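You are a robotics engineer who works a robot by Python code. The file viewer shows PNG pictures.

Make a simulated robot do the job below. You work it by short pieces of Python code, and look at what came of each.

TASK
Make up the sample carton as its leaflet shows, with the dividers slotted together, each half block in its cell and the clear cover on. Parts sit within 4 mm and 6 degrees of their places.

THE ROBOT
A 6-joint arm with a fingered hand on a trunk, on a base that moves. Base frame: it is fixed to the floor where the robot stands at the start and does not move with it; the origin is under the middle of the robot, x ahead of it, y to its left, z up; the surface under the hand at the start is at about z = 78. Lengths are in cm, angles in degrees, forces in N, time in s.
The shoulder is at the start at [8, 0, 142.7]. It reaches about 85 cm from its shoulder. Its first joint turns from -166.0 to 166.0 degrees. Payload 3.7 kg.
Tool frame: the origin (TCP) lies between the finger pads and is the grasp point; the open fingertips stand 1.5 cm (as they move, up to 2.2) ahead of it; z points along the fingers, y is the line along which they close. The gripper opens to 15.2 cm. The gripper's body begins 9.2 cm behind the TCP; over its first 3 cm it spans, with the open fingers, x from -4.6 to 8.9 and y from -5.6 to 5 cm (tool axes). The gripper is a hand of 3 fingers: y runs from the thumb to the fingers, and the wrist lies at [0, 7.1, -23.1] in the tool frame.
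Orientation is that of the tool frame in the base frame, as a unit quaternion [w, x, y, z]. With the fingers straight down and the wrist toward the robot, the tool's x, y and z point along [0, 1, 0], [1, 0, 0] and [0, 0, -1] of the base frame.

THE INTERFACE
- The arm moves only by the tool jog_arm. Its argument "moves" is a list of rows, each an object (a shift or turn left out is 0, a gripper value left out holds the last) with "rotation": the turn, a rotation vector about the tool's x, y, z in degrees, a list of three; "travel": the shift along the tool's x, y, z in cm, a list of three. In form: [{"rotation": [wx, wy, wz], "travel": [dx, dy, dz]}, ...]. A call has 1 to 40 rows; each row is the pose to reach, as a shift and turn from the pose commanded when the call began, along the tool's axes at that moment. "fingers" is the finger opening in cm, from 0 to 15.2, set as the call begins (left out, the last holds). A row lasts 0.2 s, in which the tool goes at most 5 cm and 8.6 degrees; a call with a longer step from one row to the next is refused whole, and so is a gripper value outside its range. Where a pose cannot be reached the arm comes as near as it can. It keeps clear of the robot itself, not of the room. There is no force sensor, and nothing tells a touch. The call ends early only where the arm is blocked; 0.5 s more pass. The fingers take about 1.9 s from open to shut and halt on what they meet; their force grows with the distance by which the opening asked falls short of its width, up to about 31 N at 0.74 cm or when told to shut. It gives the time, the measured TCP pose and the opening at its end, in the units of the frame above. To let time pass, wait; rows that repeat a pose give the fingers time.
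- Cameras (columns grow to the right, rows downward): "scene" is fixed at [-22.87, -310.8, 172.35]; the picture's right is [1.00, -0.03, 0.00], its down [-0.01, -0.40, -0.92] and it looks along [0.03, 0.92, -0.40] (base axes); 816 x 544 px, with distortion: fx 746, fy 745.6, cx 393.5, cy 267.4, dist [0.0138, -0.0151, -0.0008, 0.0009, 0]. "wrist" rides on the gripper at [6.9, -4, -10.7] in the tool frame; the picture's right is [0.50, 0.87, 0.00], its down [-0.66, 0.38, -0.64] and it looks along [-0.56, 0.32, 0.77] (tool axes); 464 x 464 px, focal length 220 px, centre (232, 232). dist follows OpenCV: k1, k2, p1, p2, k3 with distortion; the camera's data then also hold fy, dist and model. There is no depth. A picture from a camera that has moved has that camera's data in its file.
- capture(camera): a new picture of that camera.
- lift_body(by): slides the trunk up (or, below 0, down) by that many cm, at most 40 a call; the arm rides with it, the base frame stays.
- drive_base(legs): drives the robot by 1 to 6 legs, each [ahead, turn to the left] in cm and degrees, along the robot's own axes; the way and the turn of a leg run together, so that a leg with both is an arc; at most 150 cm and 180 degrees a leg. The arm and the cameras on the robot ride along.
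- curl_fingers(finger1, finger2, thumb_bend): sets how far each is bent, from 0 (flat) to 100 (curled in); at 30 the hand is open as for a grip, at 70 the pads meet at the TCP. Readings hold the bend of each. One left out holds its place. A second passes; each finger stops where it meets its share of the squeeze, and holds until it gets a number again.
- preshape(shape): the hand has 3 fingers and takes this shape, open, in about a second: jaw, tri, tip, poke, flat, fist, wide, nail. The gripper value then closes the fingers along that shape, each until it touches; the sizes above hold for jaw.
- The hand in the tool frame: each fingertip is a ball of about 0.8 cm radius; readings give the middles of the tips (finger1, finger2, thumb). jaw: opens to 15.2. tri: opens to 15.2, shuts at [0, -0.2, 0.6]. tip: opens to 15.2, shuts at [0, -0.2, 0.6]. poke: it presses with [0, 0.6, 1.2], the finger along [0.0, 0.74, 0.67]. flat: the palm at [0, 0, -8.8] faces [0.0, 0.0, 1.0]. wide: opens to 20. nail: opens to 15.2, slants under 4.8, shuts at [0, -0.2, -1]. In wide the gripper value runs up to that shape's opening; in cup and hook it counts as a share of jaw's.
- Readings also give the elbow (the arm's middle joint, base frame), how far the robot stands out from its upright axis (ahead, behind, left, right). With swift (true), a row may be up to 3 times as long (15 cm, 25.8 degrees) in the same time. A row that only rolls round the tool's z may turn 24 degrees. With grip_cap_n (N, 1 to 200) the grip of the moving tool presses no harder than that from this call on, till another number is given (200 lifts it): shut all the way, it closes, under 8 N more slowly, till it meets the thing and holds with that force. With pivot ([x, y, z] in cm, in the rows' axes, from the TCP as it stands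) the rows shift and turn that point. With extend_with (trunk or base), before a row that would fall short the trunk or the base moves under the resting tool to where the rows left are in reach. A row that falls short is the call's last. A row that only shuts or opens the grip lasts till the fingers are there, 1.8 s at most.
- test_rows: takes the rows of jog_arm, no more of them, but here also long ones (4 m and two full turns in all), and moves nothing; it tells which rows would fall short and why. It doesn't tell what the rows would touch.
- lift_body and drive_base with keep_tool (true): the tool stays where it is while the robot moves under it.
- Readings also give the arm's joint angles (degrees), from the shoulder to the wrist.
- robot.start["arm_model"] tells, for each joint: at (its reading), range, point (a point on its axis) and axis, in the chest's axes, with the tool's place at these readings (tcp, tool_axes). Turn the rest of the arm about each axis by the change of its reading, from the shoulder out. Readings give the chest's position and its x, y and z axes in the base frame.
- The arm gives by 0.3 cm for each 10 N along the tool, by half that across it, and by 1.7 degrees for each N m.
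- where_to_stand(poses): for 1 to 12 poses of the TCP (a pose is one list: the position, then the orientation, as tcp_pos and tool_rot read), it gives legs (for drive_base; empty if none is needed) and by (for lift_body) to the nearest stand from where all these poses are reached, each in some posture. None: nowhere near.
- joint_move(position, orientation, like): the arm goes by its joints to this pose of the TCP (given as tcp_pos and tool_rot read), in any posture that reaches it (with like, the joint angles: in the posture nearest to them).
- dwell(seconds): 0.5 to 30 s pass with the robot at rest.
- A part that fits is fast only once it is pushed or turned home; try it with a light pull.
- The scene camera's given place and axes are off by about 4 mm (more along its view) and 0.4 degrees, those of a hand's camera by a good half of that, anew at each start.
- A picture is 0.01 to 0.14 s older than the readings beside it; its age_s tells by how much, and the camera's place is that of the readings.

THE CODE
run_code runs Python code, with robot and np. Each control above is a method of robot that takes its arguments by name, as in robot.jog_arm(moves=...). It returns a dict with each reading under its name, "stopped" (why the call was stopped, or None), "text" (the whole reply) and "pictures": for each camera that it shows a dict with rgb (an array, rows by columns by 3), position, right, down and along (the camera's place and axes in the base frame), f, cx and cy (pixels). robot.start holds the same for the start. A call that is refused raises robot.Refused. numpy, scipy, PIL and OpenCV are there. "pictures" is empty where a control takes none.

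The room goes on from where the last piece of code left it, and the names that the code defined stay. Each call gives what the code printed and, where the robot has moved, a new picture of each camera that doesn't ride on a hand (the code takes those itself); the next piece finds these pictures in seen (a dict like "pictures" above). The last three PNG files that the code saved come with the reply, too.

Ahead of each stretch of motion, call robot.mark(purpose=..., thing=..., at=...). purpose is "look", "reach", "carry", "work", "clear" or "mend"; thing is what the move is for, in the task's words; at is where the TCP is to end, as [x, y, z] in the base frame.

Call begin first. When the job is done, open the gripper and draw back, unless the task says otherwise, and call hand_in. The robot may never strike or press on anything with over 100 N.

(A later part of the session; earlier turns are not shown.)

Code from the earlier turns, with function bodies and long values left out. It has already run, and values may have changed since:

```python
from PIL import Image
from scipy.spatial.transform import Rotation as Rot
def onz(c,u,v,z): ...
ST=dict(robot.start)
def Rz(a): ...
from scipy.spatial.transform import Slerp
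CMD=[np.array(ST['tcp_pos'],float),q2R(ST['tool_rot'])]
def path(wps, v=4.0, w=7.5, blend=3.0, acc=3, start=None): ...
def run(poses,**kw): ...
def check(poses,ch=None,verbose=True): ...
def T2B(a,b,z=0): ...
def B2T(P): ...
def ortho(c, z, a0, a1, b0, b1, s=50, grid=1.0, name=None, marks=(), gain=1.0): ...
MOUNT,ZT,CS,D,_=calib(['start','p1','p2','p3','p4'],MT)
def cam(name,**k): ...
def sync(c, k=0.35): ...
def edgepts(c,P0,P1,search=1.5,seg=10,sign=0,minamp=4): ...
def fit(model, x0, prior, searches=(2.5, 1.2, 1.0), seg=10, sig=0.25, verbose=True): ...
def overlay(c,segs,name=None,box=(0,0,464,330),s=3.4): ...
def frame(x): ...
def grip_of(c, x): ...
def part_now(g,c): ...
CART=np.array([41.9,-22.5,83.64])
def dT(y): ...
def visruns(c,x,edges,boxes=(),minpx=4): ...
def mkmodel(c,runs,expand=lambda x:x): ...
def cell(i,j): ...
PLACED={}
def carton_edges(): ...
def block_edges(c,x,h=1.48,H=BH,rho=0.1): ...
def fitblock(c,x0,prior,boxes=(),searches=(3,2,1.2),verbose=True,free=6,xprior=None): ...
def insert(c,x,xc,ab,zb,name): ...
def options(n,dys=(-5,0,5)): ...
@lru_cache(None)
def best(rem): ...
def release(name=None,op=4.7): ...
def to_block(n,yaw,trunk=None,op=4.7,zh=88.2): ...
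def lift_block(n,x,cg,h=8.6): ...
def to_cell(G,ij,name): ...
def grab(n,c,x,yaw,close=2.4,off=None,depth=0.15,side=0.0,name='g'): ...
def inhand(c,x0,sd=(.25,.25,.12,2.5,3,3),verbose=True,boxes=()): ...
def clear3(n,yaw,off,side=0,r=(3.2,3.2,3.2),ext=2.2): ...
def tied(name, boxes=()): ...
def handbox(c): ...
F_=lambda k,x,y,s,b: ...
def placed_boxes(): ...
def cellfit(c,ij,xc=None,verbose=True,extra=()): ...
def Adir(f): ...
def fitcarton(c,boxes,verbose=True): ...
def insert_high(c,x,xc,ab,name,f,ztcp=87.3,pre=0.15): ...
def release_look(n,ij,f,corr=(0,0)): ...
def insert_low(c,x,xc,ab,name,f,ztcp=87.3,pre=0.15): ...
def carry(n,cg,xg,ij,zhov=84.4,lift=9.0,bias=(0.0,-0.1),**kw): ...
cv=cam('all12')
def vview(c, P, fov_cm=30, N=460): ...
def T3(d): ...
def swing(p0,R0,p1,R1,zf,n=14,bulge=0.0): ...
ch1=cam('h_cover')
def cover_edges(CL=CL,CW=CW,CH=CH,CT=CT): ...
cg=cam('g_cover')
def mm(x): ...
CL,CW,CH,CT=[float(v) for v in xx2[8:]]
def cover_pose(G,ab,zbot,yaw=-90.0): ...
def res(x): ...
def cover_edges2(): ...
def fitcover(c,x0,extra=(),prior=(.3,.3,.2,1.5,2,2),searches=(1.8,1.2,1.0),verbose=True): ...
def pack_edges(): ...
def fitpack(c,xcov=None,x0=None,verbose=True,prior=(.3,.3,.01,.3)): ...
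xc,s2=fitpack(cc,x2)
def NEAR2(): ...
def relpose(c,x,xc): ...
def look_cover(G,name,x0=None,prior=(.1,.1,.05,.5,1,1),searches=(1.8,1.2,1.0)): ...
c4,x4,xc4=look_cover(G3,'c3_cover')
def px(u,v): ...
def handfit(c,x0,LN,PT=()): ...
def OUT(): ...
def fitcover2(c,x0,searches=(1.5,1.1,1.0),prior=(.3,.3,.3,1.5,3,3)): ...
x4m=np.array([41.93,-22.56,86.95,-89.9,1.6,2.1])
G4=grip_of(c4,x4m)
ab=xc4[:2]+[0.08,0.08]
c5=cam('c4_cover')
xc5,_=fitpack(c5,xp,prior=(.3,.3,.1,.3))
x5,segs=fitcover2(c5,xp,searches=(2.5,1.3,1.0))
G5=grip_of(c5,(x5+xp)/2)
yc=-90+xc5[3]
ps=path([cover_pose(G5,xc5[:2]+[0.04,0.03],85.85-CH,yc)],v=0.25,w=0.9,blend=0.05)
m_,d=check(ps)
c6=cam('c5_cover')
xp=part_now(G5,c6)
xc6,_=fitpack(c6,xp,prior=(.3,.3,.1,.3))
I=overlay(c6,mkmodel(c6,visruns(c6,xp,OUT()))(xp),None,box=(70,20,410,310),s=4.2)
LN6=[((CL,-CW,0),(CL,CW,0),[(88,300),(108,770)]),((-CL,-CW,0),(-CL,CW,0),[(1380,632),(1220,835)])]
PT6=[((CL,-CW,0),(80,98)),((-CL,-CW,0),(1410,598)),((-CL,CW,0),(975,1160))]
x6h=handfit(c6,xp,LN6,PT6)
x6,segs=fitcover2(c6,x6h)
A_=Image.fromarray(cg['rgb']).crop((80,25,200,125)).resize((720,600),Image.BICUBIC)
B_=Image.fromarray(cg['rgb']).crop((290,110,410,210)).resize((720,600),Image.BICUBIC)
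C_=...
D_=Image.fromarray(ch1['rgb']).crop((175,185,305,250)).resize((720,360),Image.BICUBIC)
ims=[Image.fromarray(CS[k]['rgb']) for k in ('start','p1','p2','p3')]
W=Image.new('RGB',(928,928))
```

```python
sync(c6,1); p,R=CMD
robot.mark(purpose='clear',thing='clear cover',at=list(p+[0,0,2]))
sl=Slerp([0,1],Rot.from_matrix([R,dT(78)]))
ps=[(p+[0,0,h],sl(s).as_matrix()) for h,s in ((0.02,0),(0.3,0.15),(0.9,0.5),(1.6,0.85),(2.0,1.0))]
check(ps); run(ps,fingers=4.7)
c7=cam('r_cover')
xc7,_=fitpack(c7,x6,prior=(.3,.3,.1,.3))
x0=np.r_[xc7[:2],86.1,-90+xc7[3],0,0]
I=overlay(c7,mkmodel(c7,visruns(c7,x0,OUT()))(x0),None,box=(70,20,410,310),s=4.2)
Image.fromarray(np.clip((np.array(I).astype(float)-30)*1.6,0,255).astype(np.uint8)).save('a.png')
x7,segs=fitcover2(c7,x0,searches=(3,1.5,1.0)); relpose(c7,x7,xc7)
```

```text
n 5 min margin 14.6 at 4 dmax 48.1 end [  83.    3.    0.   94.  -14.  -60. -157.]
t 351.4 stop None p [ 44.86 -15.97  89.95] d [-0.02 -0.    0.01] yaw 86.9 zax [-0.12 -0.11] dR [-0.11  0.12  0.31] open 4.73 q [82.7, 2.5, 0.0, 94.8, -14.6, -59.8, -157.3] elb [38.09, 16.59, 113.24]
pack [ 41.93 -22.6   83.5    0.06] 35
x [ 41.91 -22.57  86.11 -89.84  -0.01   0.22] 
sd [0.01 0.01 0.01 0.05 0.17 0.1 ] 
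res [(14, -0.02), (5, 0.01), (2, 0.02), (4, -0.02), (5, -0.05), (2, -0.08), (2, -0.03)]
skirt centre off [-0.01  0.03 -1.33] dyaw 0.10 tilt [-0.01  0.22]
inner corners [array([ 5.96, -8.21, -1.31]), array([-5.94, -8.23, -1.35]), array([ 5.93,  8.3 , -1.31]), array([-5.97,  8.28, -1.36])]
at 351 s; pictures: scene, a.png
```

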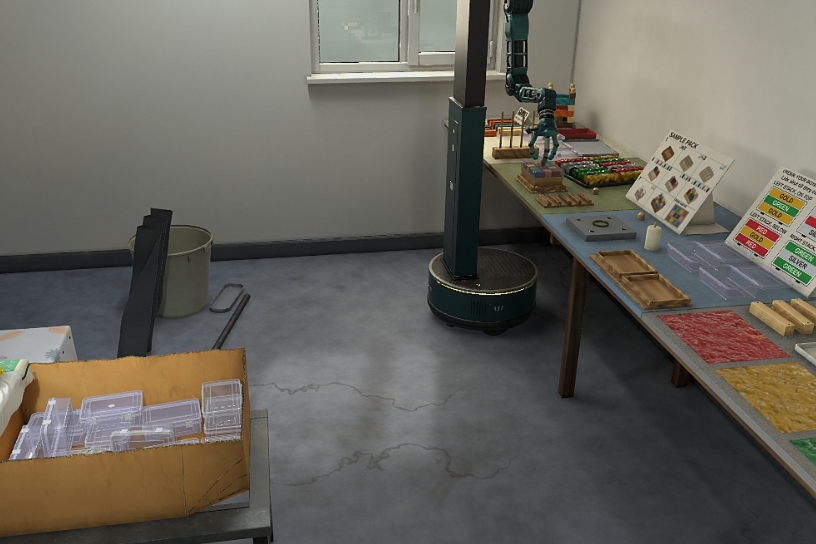

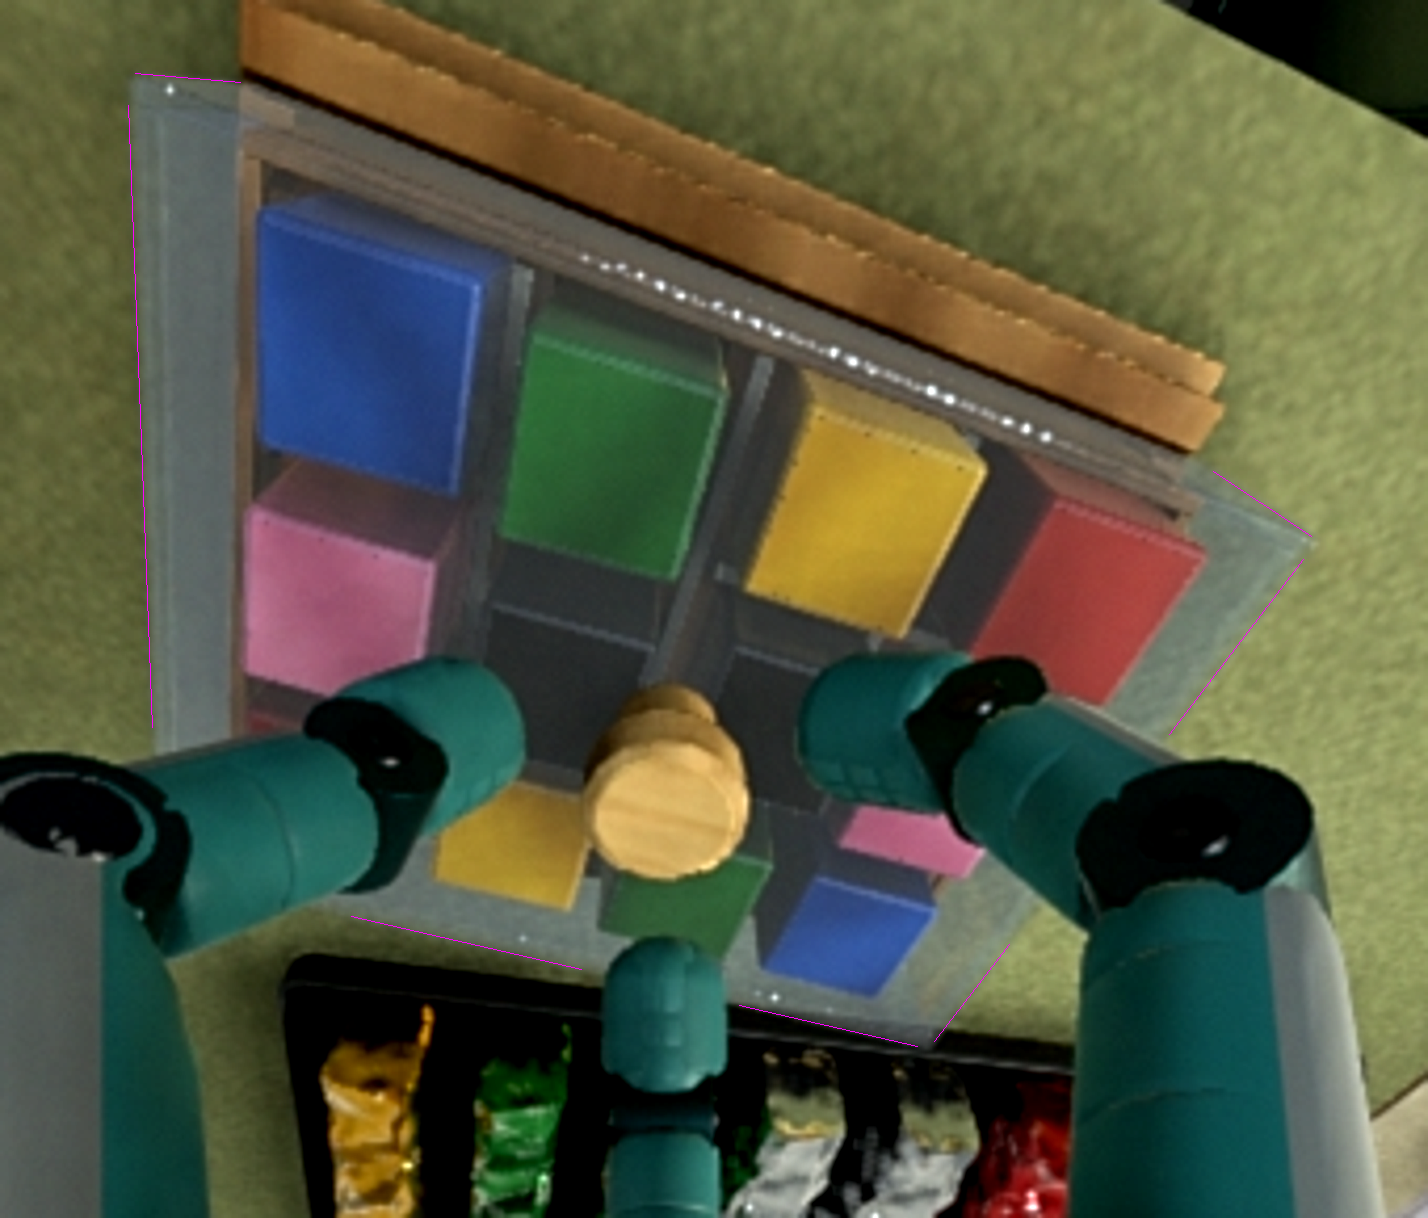

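```python
sync(c7,0.5)
robot.mark(purpose='clear',thing='clear cover',at=list(T2B(45.5,-21.8,101)))
ps=path([(CMD[0]+[0,0,3],CMD[1]),(T2B(45.5,-21.8,101),dT(66))],v=3.5,w=6,blend=1.5,acc=3); m_,d=check(ps); assert m_>3
run(ps,fingers=12)
cf=cam('final')
xcf,_=fitpack(cf,x7,prior=(.3,.3,.1,.3))
x0=np.r_[xcf[:2],xcf[2]+2.45,-90+xcf[3],0,0]
xf,segs=fitcover2(cf,x0,searches=(2,1.2,1.0)); relpose(cf,xf,xcf)
kb=[(np.r_[xf[:2],xf[2]+2.9,0,0,0],1.3,3.0)]
for ij in sorted(PLACED): cellfit(cf,ij,xc=xcf,extra=kb)
marks=[]
for ij in PLACED:
    ab=xcf[:2]+Rz(xcf[3])[:2,:2]@(cell(*ij)-CART[:2])
    marks.append([ab+np.array(k)*1.5 for k in ((1,1),(1,-1),(-1,-1),(-1,1),(1,1))])
ortho(cf,xcf[2]+2.14,34,50,-33,-12,s=62,grid=0,name='a.png',marks=marks,gain=1.3)
c_=CS['p3']; Image.fromarray(c_['rgb']).crop((80,60,410,290)).rotate(180).resize((1320,920),Image.LANCZOS).save('b.png')
s=robot.capture(camera='scene')['pictures']['scene']['rgb']; Image.fromarray(s).crop((470,85,670,225)).resize((1400,980),Image.LANCZOS).save('c.png')
```

```text
n 6 min margin 13.7 at 1 dmax 45.8 end [  74.    8.    0.  113.  -25.  -88. -146.]
t 353.1 stop None p [ 48.26 -14.56 101.19] d [0.01 0.19 0.19] yaw 74.4 zax [ 0.07 -0.36] dR [-0.36 -0.07 -0.23] open 11.71 q [73.8, 7.3, 0.0, 113.5, -25.1, -88.2, -145.6] elb [39.84, 14.01, 113.79]
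pack [ 41.83 -22.45  83.52   0.08] 47
x [ 41.75 -22.22  86.21 -89.91  -3.95  -0.87] 
sd [0.02 0.02 0.02 0.09 0.44 0.31] 
res [(14, 0.04), (13, -0.07), (12, 0.12), (1, 0.81), (1, -0.24)]
skirt centre off [-0.15 -0.04 -1.24] dyaw 0.01 tilt [-3.95 -0.87]
inner corners [array([ 5.81, -8.28, -0.76]), array([-6.09, -8.27, -0.58]), array([ 5.8 ,  8.19, -1.9 ]), array([-6.1 ,  8.2 , -1.72])]
(0, 0) off [ 0.31 -0.21 -0.  ] yaw -2.7 score -0.525 nseg 7
(0, 1) off [ 0.28 -0.21  0.  ] yaw -0.6 score -0.556 nseg 4
(0, 2) off [-0.08 -0.09 -0.  ] yaw 1.0 score -0.685 nseg 4
(0, 3) off [-0.08 -0.02 -0.01] yaw 1.6 score -0.423 nseg 7
(1, 0) off [ 0.29 -0.08 -0.  ] yaw -0.6 score -0.734 nseg 7
(1, 1) off [-0.21  0.06 -0.01] yaw 0.7 score -0.399 nseg 3
(1, 2) off [0.46 0.11 0.01] yaw 0.2 score -0.331 nseg 4
(1, 3) off [ 0.06 -0.08 -0.  ] yaw 0.4 score -0.688 nseg 7
(2, 0) off [-0.2   0.17 -0.03] yaw -0.6 score -0.542 nseg 6
(2, 1) off [-0.24  0.03 -0.  ] yaw 0.7 score -0.765 nseg 3
(2, 2) off [ 0.07 -0.17 -0.02] yaw 2.7 score -0.569 nseg 3
(2, 3) off [-0.15 -0.04 -0.05] yaw 2.5 score -0.659 nseg 6
at 353 s; pictures: scene, a.png, b.png, c.png
```

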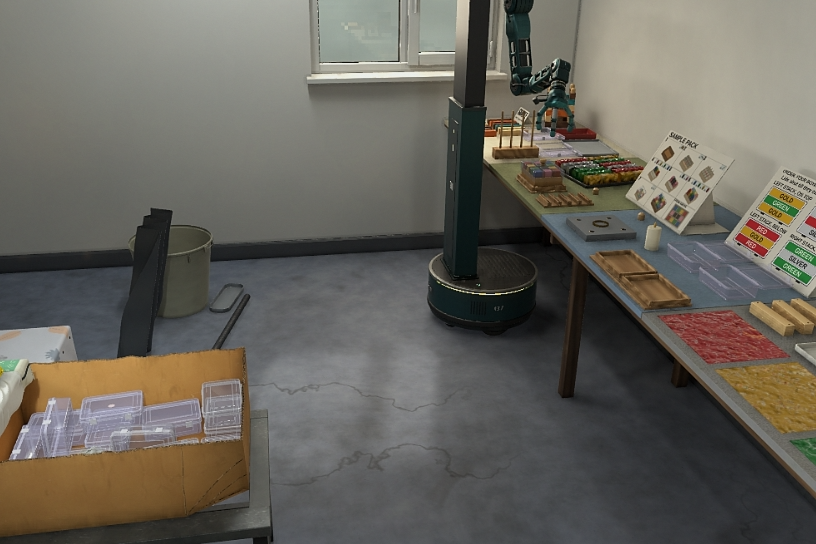

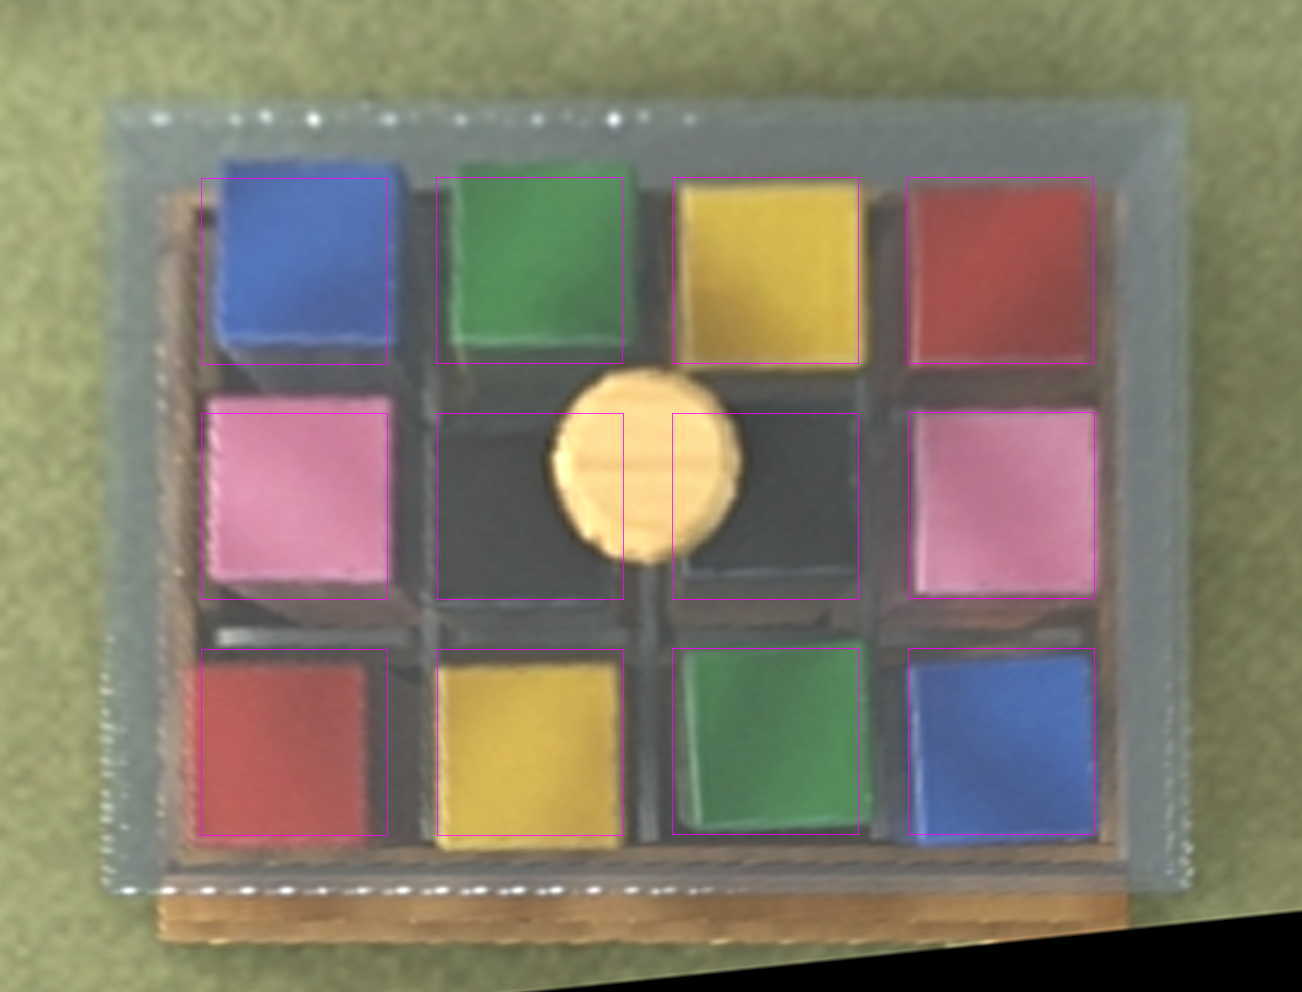

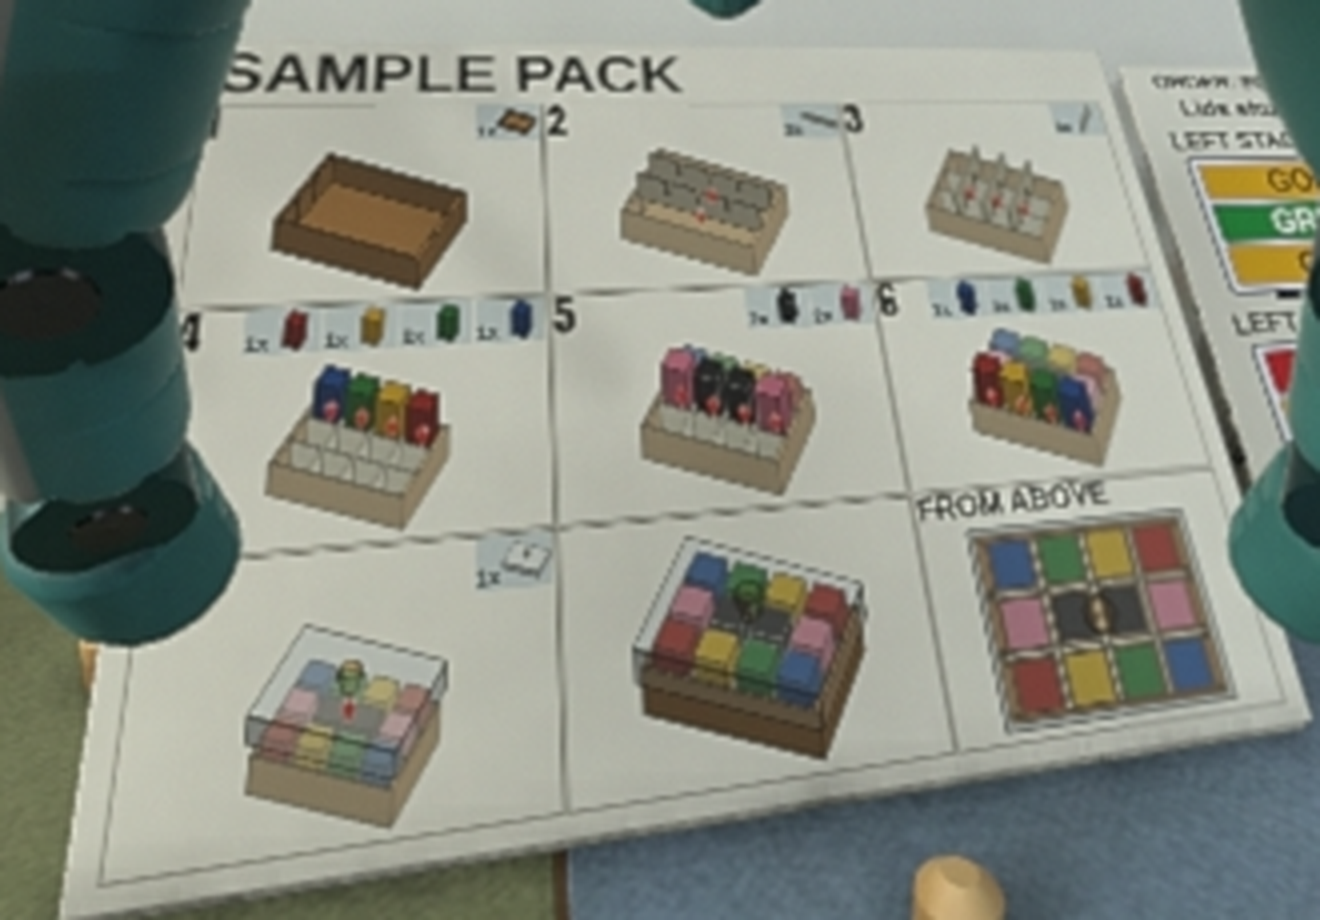

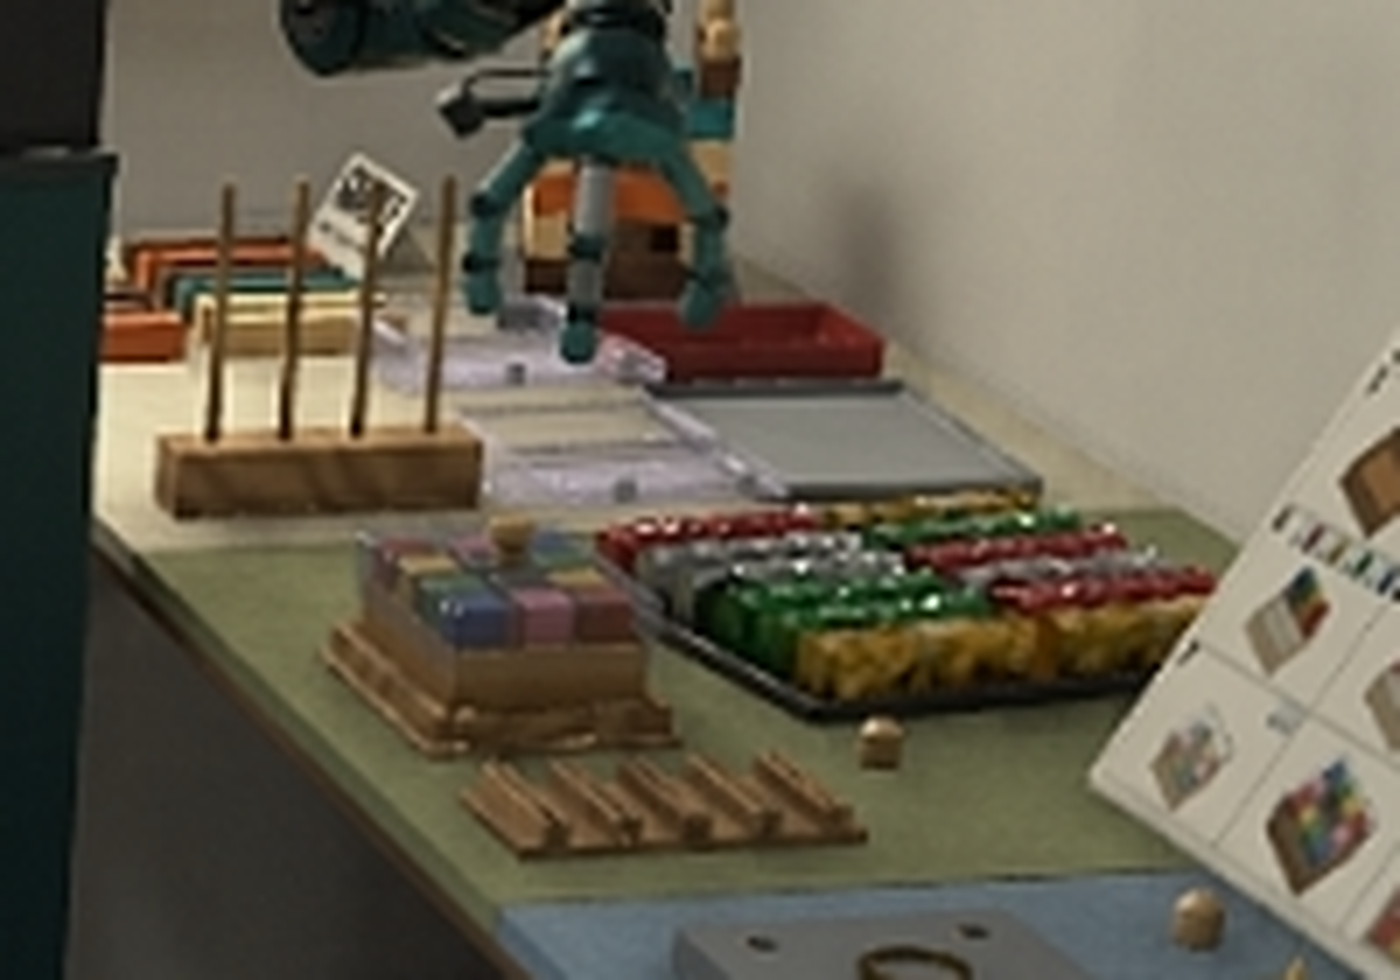

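```python
TOP=[((CL,-CW+.3,0),(CL,CW-.3,0),None),((-CL,-CW+.3,0),(-CL,CW-.3,0),None),((-CL+.3,CW,0),(CL-.3,CW,0),None),((-CL+.3,-CW,0),(CL-.3,-CW,0),None)]
x0=np.r_[xcf[:2],xcf[2]+2.5,-90+xcf[3],0,0]
m=mkmodel(cf,visruns(cf,x0,TOP,kb)); xf=fit(m,x0,(.3,.3,.3,1.5,3,3),searches=(1.5,1.1,1.0)); relpose(cf,xf,xcf)
ims=[]
for c_,xc__ in ((cv,xc if False else np.array([41.91,-22.5,83.59,-0.1])),(c7,xc7),(cf,xcf)):
    mk=[]
    for ij in PLACED:
        ab=xc__[:2]+Rz(xc__[3])[:2,:2]@(cell(*ij)-CART[:2]); mk.append([ab+np.array(k)*1.5 for k in ((1,1),(1,-1),(-1,-1),(-1,1),(1,1))])
    ims.append(ortho(c_,xc__[2]+2.14,39,45,-27,-22,s=95,grid=0,marks=mk,gain=1.9))
W=Image.new('RGB',(475*3,570))
for i,im in enumerate(ims): W.paste(im,(475*i,0))
W.save('a.png')
def near_edge(c_,xc__,ij,da):
    F,R=frame(np.r_[xc__,0,0]); o=cell(*ij)-CART[:2]
    e=edgepts(c_,F(o[0]-1.5+da,o[1]-1.2,2.14),F(o[0]-1.5+da,o[1]+0.6,2.14),2.0,6,0,1.5)
    return np.round([(R.T@(onz(c_,*p,xc__[2]+2.14)-F(0,0,0)))[0]-(o[0]-1.5) for p in e],2)
for c_,xc__ in ((cv,np.array([41.91,-22.5,83.59,-0.1])),(c7,xc7),(cf,xcf)): print(near_edge(c_,xc__,(1,2),0.25),near_edge(c_,xc__,(1,0),0.25))
```

```text
x [ 41.92 -22.38  86.16 -89.91  -0.74  -1.14] 
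sd [0.   0.02 0.01 0.05 0.31 0.19] 
res [(14, 0.08), (13, -0.11), (13, 0.17), (19, -0.01)]
skirt centre off [ 0.    0.02 -1.3 ] dyaw 0.01 tilt [-0.74 -1.14]
inner corners [array([ 5.96, -8.23, -1.31]), array([-5.94, -8.23, -1.07]), array([ 5.95,  8.28, -1.52]), array([-5.95,  8.28, -1.29])]
[0.38 0.33 0.32] [0.35 0.35 0.35]
[0.35 0.34 0.32 0.3 ] [0.28 0.41 0.25]
[0.39 0.37 0.36] [0.3  0.32]
at 353 s; pictures: a.png
```

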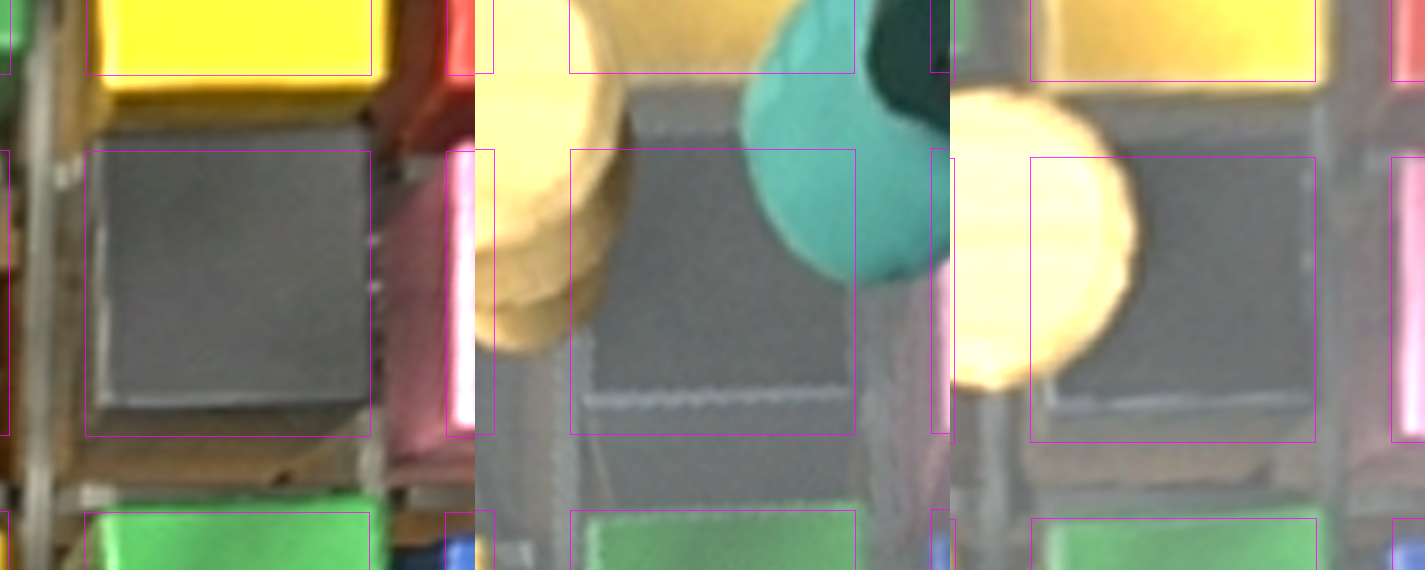

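Request:
hand_in()

```text
Handed in.
```

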